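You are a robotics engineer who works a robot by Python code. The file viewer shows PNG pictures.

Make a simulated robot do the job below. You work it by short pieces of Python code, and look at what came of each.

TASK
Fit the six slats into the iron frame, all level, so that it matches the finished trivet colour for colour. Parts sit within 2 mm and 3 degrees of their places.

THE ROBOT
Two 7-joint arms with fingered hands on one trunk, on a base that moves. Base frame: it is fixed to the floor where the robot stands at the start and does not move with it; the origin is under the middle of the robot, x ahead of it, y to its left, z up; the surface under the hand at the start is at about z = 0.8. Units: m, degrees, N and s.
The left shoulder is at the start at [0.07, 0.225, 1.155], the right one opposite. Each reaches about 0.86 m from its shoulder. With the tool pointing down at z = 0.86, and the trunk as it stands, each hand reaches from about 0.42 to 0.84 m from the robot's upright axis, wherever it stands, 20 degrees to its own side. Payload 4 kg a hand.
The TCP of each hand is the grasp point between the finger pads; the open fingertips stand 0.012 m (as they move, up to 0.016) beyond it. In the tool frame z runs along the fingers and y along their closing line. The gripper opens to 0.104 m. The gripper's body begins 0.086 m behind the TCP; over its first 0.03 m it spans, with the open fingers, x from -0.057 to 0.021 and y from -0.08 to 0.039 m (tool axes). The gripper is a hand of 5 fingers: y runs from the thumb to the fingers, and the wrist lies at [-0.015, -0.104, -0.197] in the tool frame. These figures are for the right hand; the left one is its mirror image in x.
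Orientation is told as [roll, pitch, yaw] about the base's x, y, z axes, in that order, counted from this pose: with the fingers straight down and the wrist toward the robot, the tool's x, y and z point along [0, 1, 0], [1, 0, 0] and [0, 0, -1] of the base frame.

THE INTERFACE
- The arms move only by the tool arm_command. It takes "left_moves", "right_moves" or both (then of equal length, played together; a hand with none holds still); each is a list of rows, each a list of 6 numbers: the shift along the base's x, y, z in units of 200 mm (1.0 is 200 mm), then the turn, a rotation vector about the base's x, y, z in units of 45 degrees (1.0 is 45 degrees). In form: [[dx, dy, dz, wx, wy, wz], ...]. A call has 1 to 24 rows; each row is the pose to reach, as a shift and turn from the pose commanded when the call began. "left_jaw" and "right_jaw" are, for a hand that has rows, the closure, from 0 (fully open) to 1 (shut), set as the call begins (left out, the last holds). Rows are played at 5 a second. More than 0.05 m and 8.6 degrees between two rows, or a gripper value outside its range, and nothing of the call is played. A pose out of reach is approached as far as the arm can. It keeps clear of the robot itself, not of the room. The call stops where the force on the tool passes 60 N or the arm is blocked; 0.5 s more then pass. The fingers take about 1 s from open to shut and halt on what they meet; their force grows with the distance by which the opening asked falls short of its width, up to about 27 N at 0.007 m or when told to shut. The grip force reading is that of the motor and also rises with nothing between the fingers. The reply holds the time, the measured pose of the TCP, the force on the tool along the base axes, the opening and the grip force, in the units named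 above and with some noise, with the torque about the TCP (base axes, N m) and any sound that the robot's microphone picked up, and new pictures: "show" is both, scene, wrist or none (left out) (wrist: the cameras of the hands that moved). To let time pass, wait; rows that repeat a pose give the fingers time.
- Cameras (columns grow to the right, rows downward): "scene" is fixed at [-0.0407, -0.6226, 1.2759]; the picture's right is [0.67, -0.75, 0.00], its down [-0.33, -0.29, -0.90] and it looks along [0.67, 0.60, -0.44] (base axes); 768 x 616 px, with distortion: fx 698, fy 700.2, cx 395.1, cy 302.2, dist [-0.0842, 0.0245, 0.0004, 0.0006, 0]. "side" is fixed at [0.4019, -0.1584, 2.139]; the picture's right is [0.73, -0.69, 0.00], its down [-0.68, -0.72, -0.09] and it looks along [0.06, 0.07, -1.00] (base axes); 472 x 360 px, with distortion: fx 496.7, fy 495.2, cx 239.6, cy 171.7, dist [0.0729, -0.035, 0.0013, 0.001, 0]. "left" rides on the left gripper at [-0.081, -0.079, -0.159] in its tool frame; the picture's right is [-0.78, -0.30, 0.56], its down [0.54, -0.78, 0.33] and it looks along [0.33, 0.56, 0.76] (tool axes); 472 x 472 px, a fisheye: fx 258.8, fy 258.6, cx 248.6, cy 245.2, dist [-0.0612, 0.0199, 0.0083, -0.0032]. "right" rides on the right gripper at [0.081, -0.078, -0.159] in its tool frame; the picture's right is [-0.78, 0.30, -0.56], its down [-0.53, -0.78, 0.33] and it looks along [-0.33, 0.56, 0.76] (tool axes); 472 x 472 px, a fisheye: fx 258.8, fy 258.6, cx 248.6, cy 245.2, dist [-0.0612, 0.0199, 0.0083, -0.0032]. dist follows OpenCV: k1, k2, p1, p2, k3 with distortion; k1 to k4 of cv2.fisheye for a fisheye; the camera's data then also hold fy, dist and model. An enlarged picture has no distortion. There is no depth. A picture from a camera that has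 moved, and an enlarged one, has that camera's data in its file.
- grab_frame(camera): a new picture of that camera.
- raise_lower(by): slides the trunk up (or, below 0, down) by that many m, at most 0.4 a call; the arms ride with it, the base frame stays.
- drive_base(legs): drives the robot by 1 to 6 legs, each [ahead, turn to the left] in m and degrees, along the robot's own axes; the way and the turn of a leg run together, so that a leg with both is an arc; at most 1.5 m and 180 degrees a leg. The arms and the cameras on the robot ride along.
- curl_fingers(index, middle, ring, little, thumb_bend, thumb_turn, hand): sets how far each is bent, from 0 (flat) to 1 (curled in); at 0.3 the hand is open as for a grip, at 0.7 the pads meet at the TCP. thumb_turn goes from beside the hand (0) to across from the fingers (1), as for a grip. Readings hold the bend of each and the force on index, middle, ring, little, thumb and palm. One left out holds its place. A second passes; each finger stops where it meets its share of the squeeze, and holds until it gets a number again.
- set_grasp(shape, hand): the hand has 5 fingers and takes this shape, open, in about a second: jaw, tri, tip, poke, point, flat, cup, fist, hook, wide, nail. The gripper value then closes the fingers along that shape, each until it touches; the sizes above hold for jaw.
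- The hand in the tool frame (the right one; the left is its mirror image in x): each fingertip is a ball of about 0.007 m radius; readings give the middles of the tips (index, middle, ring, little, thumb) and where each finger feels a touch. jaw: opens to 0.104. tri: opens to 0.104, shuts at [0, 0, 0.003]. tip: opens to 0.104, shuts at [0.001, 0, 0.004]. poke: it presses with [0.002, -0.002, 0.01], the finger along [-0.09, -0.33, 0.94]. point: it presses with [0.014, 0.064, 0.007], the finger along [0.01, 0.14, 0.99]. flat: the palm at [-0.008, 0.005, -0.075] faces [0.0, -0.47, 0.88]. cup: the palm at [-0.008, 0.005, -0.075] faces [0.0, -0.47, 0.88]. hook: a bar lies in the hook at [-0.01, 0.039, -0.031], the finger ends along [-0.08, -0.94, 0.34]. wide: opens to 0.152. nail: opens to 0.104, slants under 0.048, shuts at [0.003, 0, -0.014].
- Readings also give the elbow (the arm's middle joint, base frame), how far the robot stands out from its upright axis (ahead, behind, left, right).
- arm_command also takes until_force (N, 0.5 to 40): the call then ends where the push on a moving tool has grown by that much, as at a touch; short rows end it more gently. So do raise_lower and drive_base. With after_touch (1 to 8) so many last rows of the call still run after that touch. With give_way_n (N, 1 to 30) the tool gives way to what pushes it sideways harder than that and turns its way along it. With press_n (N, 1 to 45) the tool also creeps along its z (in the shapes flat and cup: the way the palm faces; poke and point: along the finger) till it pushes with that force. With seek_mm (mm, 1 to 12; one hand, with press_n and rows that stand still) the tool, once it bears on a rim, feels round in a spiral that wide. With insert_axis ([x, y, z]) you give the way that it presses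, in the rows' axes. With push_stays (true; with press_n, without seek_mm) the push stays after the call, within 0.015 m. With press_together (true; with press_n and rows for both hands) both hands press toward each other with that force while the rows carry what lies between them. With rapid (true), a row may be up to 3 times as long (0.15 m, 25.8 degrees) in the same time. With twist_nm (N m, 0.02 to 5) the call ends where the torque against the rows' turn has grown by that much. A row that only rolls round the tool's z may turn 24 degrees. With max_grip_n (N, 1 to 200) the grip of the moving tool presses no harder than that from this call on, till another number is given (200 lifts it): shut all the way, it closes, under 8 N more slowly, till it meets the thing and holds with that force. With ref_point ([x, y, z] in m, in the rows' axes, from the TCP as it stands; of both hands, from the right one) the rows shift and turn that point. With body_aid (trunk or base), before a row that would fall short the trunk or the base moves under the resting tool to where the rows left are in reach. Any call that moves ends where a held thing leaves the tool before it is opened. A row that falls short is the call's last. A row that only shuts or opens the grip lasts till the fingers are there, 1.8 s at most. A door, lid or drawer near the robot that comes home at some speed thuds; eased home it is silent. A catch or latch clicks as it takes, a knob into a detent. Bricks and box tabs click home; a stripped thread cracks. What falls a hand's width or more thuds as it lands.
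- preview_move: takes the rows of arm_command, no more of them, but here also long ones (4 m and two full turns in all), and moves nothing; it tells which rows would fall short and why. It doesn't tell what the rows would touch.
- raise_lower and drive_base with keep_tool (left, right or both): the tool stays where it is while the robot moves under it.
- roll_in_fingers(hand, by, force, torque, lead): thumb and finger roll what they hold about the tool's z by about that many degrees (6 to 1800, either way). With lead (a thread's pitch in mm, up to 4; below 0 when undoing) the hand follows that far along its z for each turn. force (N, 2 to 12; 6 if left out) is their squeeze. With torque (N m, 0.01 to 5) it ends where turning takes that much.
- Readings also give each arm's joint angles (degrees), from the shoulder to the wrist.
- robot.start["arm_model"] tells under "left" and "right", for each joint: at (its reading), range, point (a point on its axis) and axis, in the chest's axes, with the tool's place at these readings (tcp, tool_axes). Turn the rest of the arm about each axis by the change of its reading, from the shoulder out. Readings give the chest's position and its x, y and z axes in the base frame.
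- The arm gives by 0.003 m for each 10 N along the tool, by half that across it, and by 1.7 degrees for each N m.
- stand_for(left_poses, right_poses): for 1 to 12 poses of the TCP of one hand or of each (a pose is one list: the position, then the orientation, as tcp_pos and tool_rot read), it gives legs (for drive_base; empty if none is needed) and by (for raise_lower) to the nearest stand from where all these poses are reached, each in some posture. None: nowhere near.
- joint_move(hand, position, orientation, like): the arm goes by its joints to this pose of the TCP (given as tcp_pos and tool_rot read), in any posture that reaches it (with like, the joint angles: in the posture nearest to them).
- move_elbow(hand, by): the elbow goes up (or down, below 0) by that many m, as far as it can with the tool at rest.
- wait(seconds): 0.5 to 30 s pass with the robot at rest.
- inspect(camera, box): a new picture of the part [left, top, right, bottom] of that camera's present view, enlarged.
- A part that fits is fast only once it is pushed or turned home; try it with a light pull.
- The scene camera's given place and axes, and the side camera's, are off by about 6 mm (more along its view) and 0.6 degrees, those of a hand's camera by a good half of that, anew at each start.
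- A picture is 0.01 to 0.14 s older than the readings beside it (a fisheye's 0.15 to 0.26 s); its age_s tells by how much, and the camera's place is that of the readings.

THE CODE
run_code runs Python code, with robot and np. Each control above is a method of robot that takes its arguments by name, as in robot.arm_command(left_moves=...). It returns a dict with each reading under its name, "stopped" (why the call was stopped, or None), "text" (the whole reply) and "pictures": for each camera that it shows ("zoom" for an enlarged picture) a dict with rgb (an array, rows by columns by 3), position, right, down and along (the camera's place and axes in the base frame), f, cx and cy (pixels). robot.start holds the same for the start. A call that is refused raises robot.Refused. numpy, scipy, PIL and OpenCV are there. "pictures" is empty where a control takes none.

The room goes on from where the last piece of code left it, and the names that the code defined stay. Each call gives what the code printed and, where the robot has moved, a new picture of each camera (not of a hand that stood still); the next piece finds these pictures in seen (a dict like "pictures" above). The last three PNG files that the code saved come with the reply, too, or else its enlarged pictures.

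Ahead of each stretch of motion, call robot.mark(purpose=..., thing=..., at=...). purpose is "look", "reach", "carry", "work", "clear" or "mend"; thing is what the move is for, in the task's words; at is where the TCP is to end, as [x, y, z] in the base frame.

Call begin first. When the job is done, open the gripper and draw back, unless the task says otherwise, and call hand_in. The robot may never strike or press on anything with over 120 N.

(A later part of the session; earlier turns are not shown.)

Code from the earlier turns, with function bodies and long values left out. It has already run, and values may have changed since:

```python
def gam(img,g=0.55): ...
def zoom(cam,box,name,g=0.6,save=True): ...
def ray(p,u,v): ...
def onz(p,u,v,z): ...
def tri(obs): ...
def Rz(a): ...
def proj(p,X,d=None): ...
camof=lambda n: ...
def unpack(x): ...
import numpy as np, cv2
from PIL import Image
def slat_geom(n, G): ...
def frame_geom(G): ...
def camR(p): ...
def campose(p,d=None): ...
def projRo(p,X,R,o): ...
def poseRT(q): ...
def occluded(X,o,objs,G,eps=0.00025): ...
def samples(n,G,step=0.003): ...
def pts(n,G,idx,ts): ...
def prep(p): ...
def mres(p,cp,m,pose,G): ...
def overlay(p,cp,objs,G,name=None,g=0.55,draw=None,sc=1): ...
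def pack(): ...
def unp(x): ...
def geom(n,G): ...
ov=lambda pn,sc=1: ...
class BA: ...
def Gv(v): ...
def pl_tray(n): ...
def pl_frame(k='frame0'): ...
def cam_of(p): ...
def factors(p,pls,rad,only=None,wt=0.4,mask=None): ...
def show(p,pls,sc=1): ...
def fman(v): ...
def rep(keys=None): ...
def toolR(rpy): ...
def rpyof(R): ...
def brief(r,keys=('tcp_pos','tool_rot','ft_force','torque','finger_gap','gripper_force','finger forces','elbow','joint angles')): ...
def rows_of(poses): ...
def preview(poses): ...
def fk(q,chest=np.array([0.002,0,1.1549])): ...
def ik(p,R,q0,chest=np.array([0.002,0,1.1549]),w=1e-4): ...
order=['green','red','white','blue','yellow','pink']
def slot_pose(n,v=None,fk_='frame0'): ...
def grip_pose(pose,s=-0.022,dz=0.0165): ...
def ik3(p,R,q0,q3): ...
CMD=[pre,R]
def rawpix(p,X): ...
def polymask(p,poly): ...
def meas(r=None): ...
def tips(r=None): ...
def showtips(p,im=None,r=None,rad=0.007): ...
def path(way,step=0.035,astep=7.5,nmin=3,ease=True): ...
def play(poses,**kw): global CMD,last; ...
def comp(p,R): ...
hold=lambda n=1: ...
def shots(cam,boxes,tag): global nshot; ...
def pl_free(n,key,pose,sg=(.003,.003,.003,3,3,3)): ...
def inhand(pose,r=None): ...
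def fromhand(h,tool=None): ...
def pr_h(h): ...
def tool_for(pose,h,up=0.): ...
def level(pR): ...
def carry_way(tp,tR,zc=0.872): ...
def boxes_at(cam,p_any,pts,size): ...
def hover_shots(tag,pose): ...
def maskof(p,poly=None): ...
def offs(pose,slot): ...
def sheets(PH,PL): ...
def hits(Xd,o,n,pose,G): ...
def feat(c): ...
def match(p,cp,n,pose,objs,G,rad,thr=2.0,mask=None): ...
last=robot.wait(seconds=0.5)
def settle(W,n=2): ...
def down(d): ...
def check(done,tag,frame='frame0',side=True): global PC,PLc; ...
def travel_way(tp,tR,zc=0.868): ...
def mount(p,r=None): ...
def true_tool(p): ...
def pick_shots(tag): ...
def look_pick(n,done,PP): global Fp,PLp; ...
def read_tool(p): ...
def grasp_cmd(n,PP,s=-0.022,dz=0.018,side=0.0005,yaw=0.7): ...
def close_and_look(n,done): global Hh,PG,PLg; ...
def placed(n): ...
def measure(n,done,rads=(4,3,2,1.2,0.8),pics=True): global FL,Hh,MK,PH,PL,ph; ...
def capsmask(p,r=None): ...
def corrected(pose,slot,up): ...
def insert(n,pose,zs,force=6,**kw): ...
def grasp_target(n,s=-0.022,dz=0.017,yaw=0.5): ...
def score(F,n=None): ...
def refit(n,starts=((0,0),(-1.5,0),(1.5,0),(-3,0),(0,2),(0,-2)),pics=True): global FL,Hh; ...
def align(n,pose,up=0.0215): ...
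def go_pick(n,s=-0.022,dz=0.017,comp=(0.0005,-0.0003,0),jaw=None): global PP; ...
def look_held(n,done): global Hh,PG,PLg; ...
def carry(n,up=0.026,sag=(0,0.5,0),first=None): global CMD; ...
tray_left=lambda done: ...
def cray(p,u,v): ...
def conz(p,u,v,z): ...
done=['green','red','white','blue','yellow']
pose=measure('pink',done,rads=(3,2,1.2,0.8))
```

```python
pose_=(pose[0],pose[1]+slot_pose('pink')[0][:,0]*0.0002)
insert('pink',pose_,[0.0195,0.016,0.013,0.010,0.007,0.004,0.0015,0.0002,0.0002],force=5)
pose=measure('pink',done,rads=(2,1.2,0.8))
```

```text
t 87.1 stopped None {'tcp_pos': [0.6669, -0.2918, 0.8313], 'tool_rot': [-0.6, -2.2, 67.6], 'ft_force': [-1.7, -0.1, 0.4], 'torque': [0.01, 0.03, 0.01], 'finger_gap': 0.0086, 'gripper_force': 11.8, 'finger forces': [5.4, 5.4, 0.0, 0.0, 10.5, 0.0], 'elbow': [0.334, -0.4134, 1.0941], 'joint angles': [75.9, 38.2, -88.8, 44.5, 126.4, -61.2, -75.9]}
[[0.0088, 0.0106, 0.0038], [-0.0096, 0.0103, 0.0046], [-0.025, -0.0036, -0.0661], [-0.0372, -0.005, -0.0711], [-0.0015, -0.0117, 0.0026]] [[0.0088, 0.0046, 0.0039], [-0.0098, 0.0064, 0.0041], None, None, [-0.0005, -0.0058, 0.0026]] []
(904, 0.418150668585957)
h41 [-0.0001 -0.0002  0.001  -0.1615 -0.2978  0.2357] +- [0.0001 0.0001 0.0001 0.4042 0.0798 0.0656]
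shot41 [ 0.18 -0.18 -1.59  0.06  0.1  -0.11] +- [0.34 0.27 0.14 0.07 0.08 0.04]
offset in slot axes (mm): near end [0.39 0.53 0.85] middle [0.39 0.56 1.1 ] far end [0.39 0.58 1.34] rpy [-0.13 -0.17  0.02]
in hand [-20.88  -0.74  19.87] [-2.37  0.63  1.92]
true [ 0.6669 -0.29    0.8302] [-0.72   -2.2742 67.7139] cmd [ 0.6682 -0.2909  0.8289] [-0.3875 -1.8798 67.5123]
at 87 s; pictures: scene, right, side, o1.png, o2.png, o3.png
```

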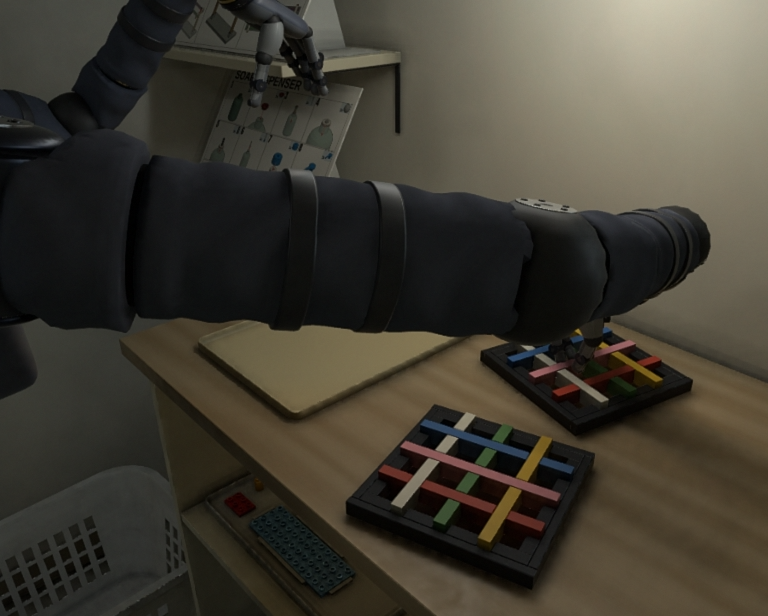

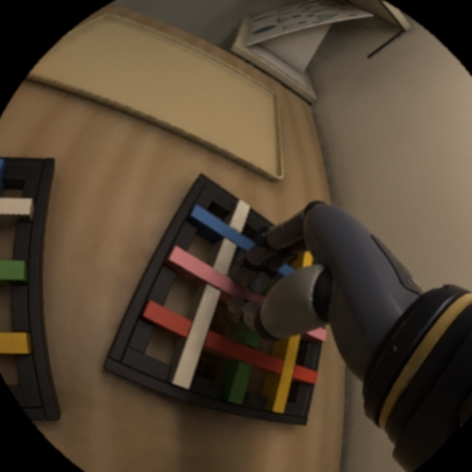

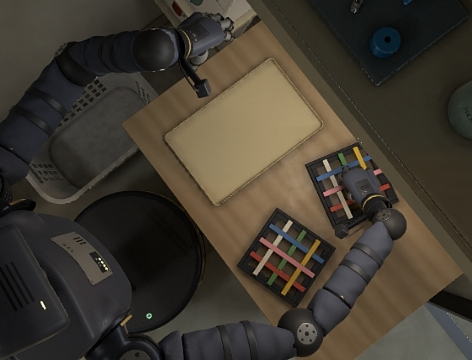

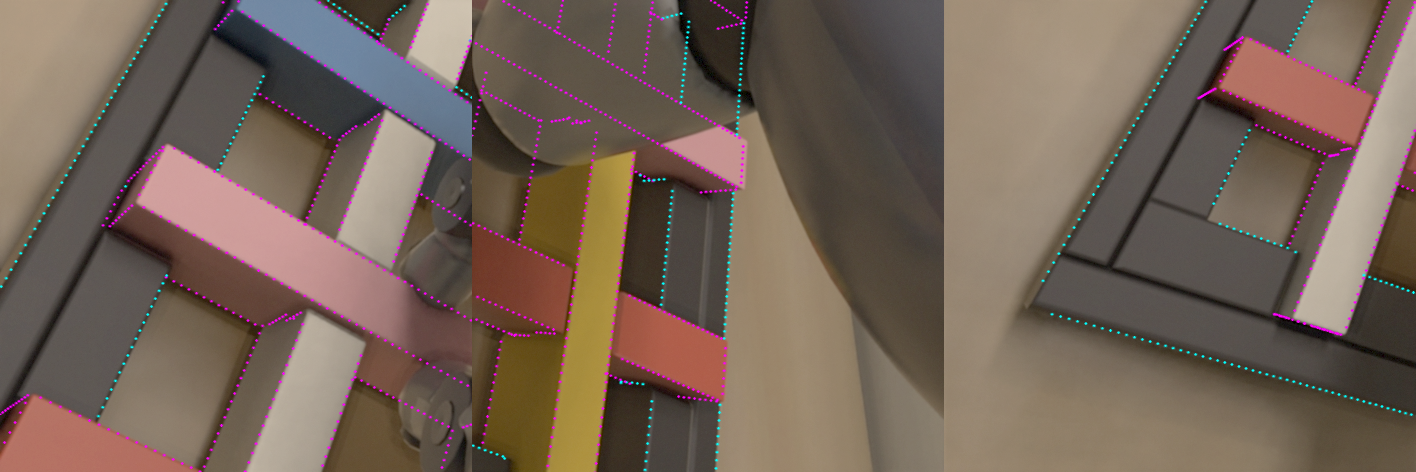

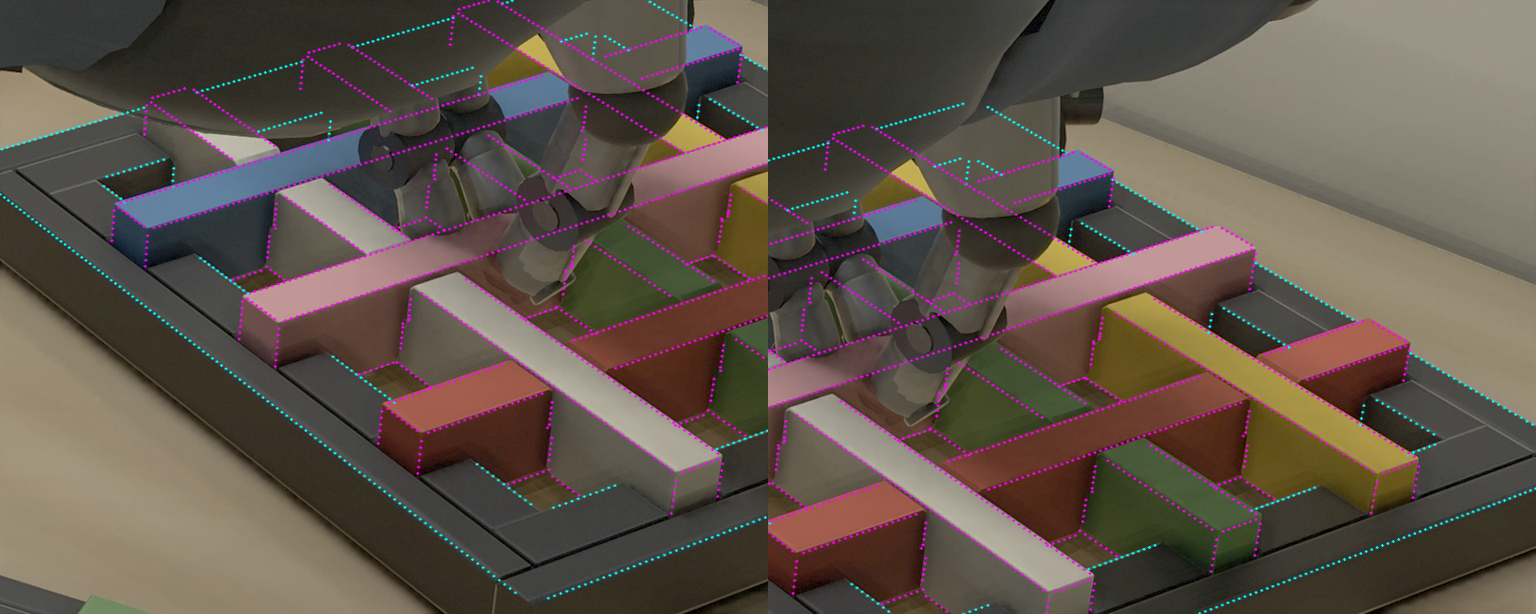

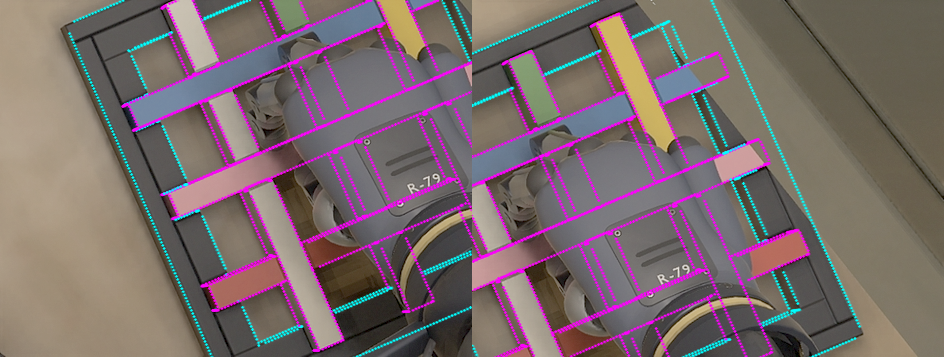

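```python
end=np.array([0.55,-0.17,0.98])
robot.mark(purpose='clear',thing='pink slat',at=end.tolist())
play(hold(1),right_jaw=0.82);print(last['right_fingertips'],last.get('right_touch'))
assert max(last['right_finger forces'])<2.0
play([(CMD[0]+[0,0,z],CMD[1]) for z in(0.010,0.028,0.05)])
W=path([(end,toolR([0,0,60]))],step=0.035);preview(W)
play(W,right_jaw=0.0)
done=order
check(done,'c6')
Image.fromarray(np.hstack([show(PC[0],PLc),show(PC[2],PLc)])).save('o1.png')
p=robot.inspect(camera='scene',box=[335,305,705,600])['pictures']['zoom'];Image.fromarray(gam(p['rgb'],.6)).save('o2.png')
```

```text
t 88.1 stopped None {'tcp_pos': [0.6669, -0.2919, 0.8312], 'tool_rot': [-0.6, -2.2, 67.6], 'ft_force': [-0.8, 0.2, 0.2], 'torque': [0.03, -0.02, 0.01], 'finger_gap': 0.0164, 'gripper_force': 0.0, 'finger forces': [0.0, 0.5, 0.0, 0.0, 0.0, 0.0], 'elbow': [0.334, -0.4134, 1.0941], 'joint angles': [75.9, 38.2, -88.8, 44.5, 126.4, -61.2, -75.8]}
[[0.0091, 0.0159, 0.0037], [-0.0092, 0.0164, 0.0035], [-0.025, -0.0036, -0.0661], [-0.0372, -0.005, -0.0711], [-0.0013, -0.0155, 0.0031]] [None, [-0.0152, 0.0168, 0.0034], None, None, None]
t 89.2 stopped None {'tcp_pos': [0.6654, -0.2896, 0.879], 'tool_rot': [-0.7, -2.2, 67.6], 'ft_force': [-0.5, 0.3, -0.2], 'torque': [-0.01, 0.02, -0.01], 'finger_gap': 0.0185, 'gripper_force': 0.1, 'finger forces': [0.0, 0.0, 0.0, 0.0, 0.0, 0.0], 'elbow': [0.3297, -0.4281, 1.1204], 'joint angles': [80.4, 41.0, -88.1, 49.8, 123.8, -63.8, -70.1]}
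every row is in reach
right fingertips at the last pose, as now bent (base frame): [[0.549, -0.152, 0.977], [0.564, -0.161, 0.977], [0.567, -0.188, 1.039], [0.577, -0.194, 1.046], [0.54, -0.185, 0.978]]
t 91.2 stopped None {'tcp_pos': [0.5496, -0.1704, 0.981], 'tool_rot': [-0.3, -0.1, 60.0], 'ft_force': [0.1, 0.6, 0.6], 'torque': [-0.01, -0.01, 0.01], 'finger_gap': 0.0951, 'gripper_force': 0.0, 'finger forces': [0.0, 0.0, 0.0, 0.0, 0.0, 0.0], 'elbow': [0.28, -0.4783, 1.1883], 'joint angles': [99.0, 53.3, -99.0, 100.3, 105.1, -51.4, -17.5]}
(5719, 0.25621866622593387) frame moved [ 0.0548 -0.0445  0.     -0.0609]
green offset in slot axes (mm): near end [-0.24 -0.17  0.49] middle [-0.24 -0.04  0.5 ] far end [-0.24  0.08  0.52] rpy [ 0.41 -0.01  0.09]
red offset in slot axes (mm): near end [-0.12  0.18  0.44] middle [-0.12  0.17  0.51] far end [-0.12  0.16  0.58] rpy [ 0.51 -0.05 -0.01]
white offset in slot axes (mm): near end [-0.06 -0.49  0.47] middle [-0.06 -0.17  0.42] far end [-0.07  0.16  0.36] rpy [0.48 0.04 0.22]
blue offset in slot axes (mm): near end [-0.16  0.24  0.31] middle [-0.16  0.3   0.39] far end [-0.16  0.37  0.47] rpy [ 0.72 -0.06  0.04]
yellow offset in slot axes (mm): near end [-0.18 -0.48  0.54] middle [-0.18 -0.39  0.56] far end [-0.18 -0.31  0.59] rpy [ 0.51 -0.02  0.06]
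pink offset in slot axes (mm): near end [-0.1   0.15  0.31] middle [-0.1   0.2   0.46] far end [-0.1   0.25  0.61] rpy [-0.13 -0.1   0.03]
at 94 s; pictures: scene, right, side, o1.png, o2.png
```

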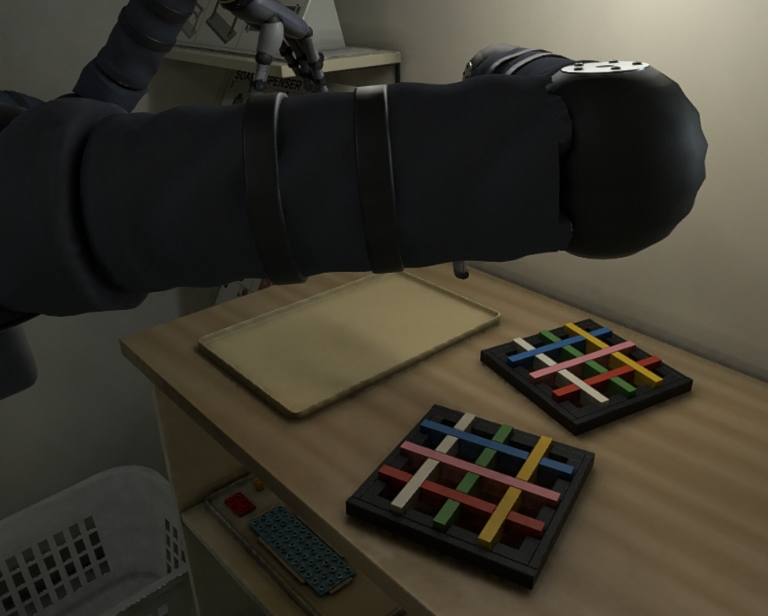

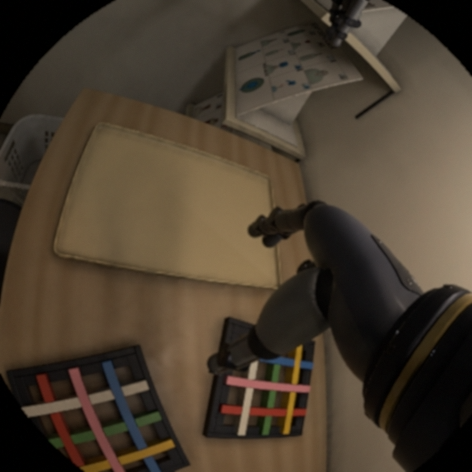

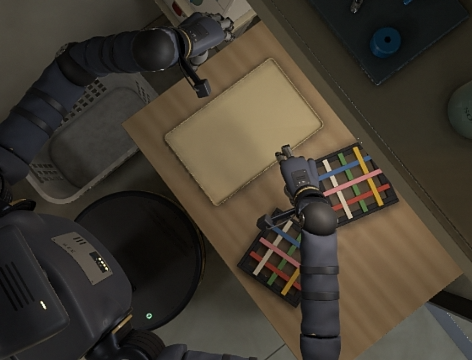

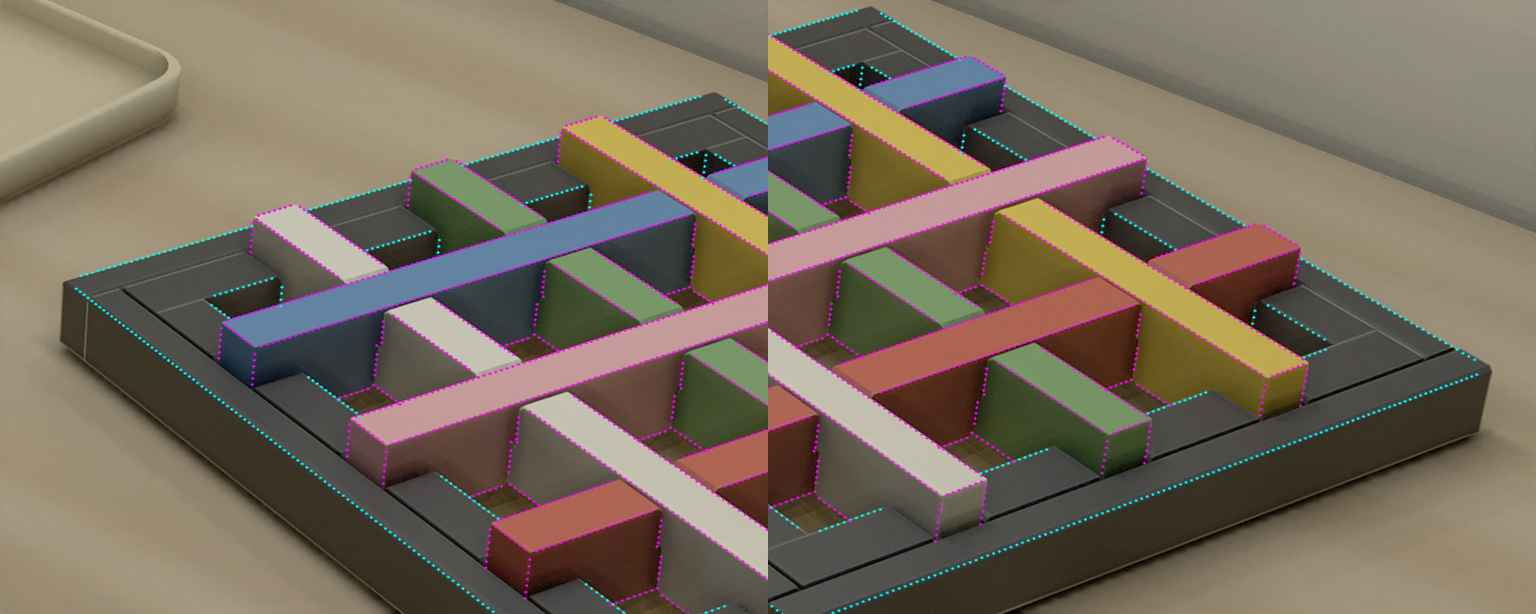

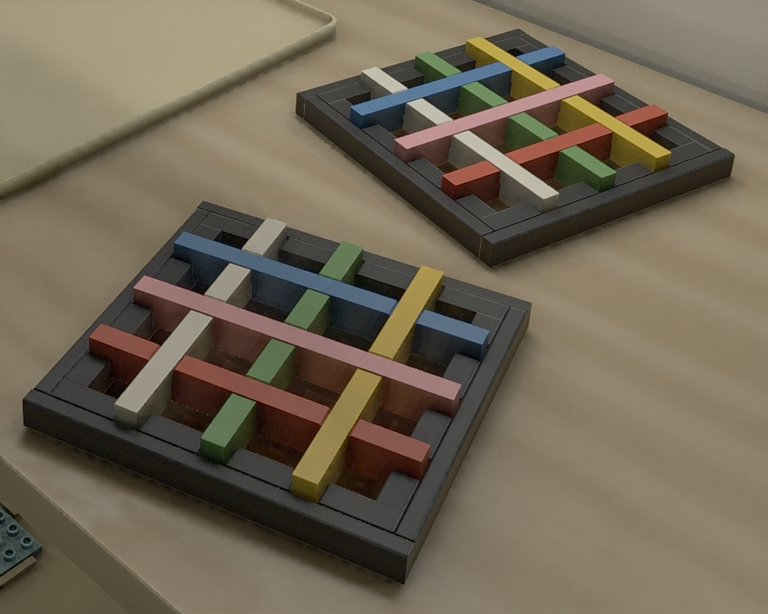

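Request:
hand_in()

```text
Handed in.
```

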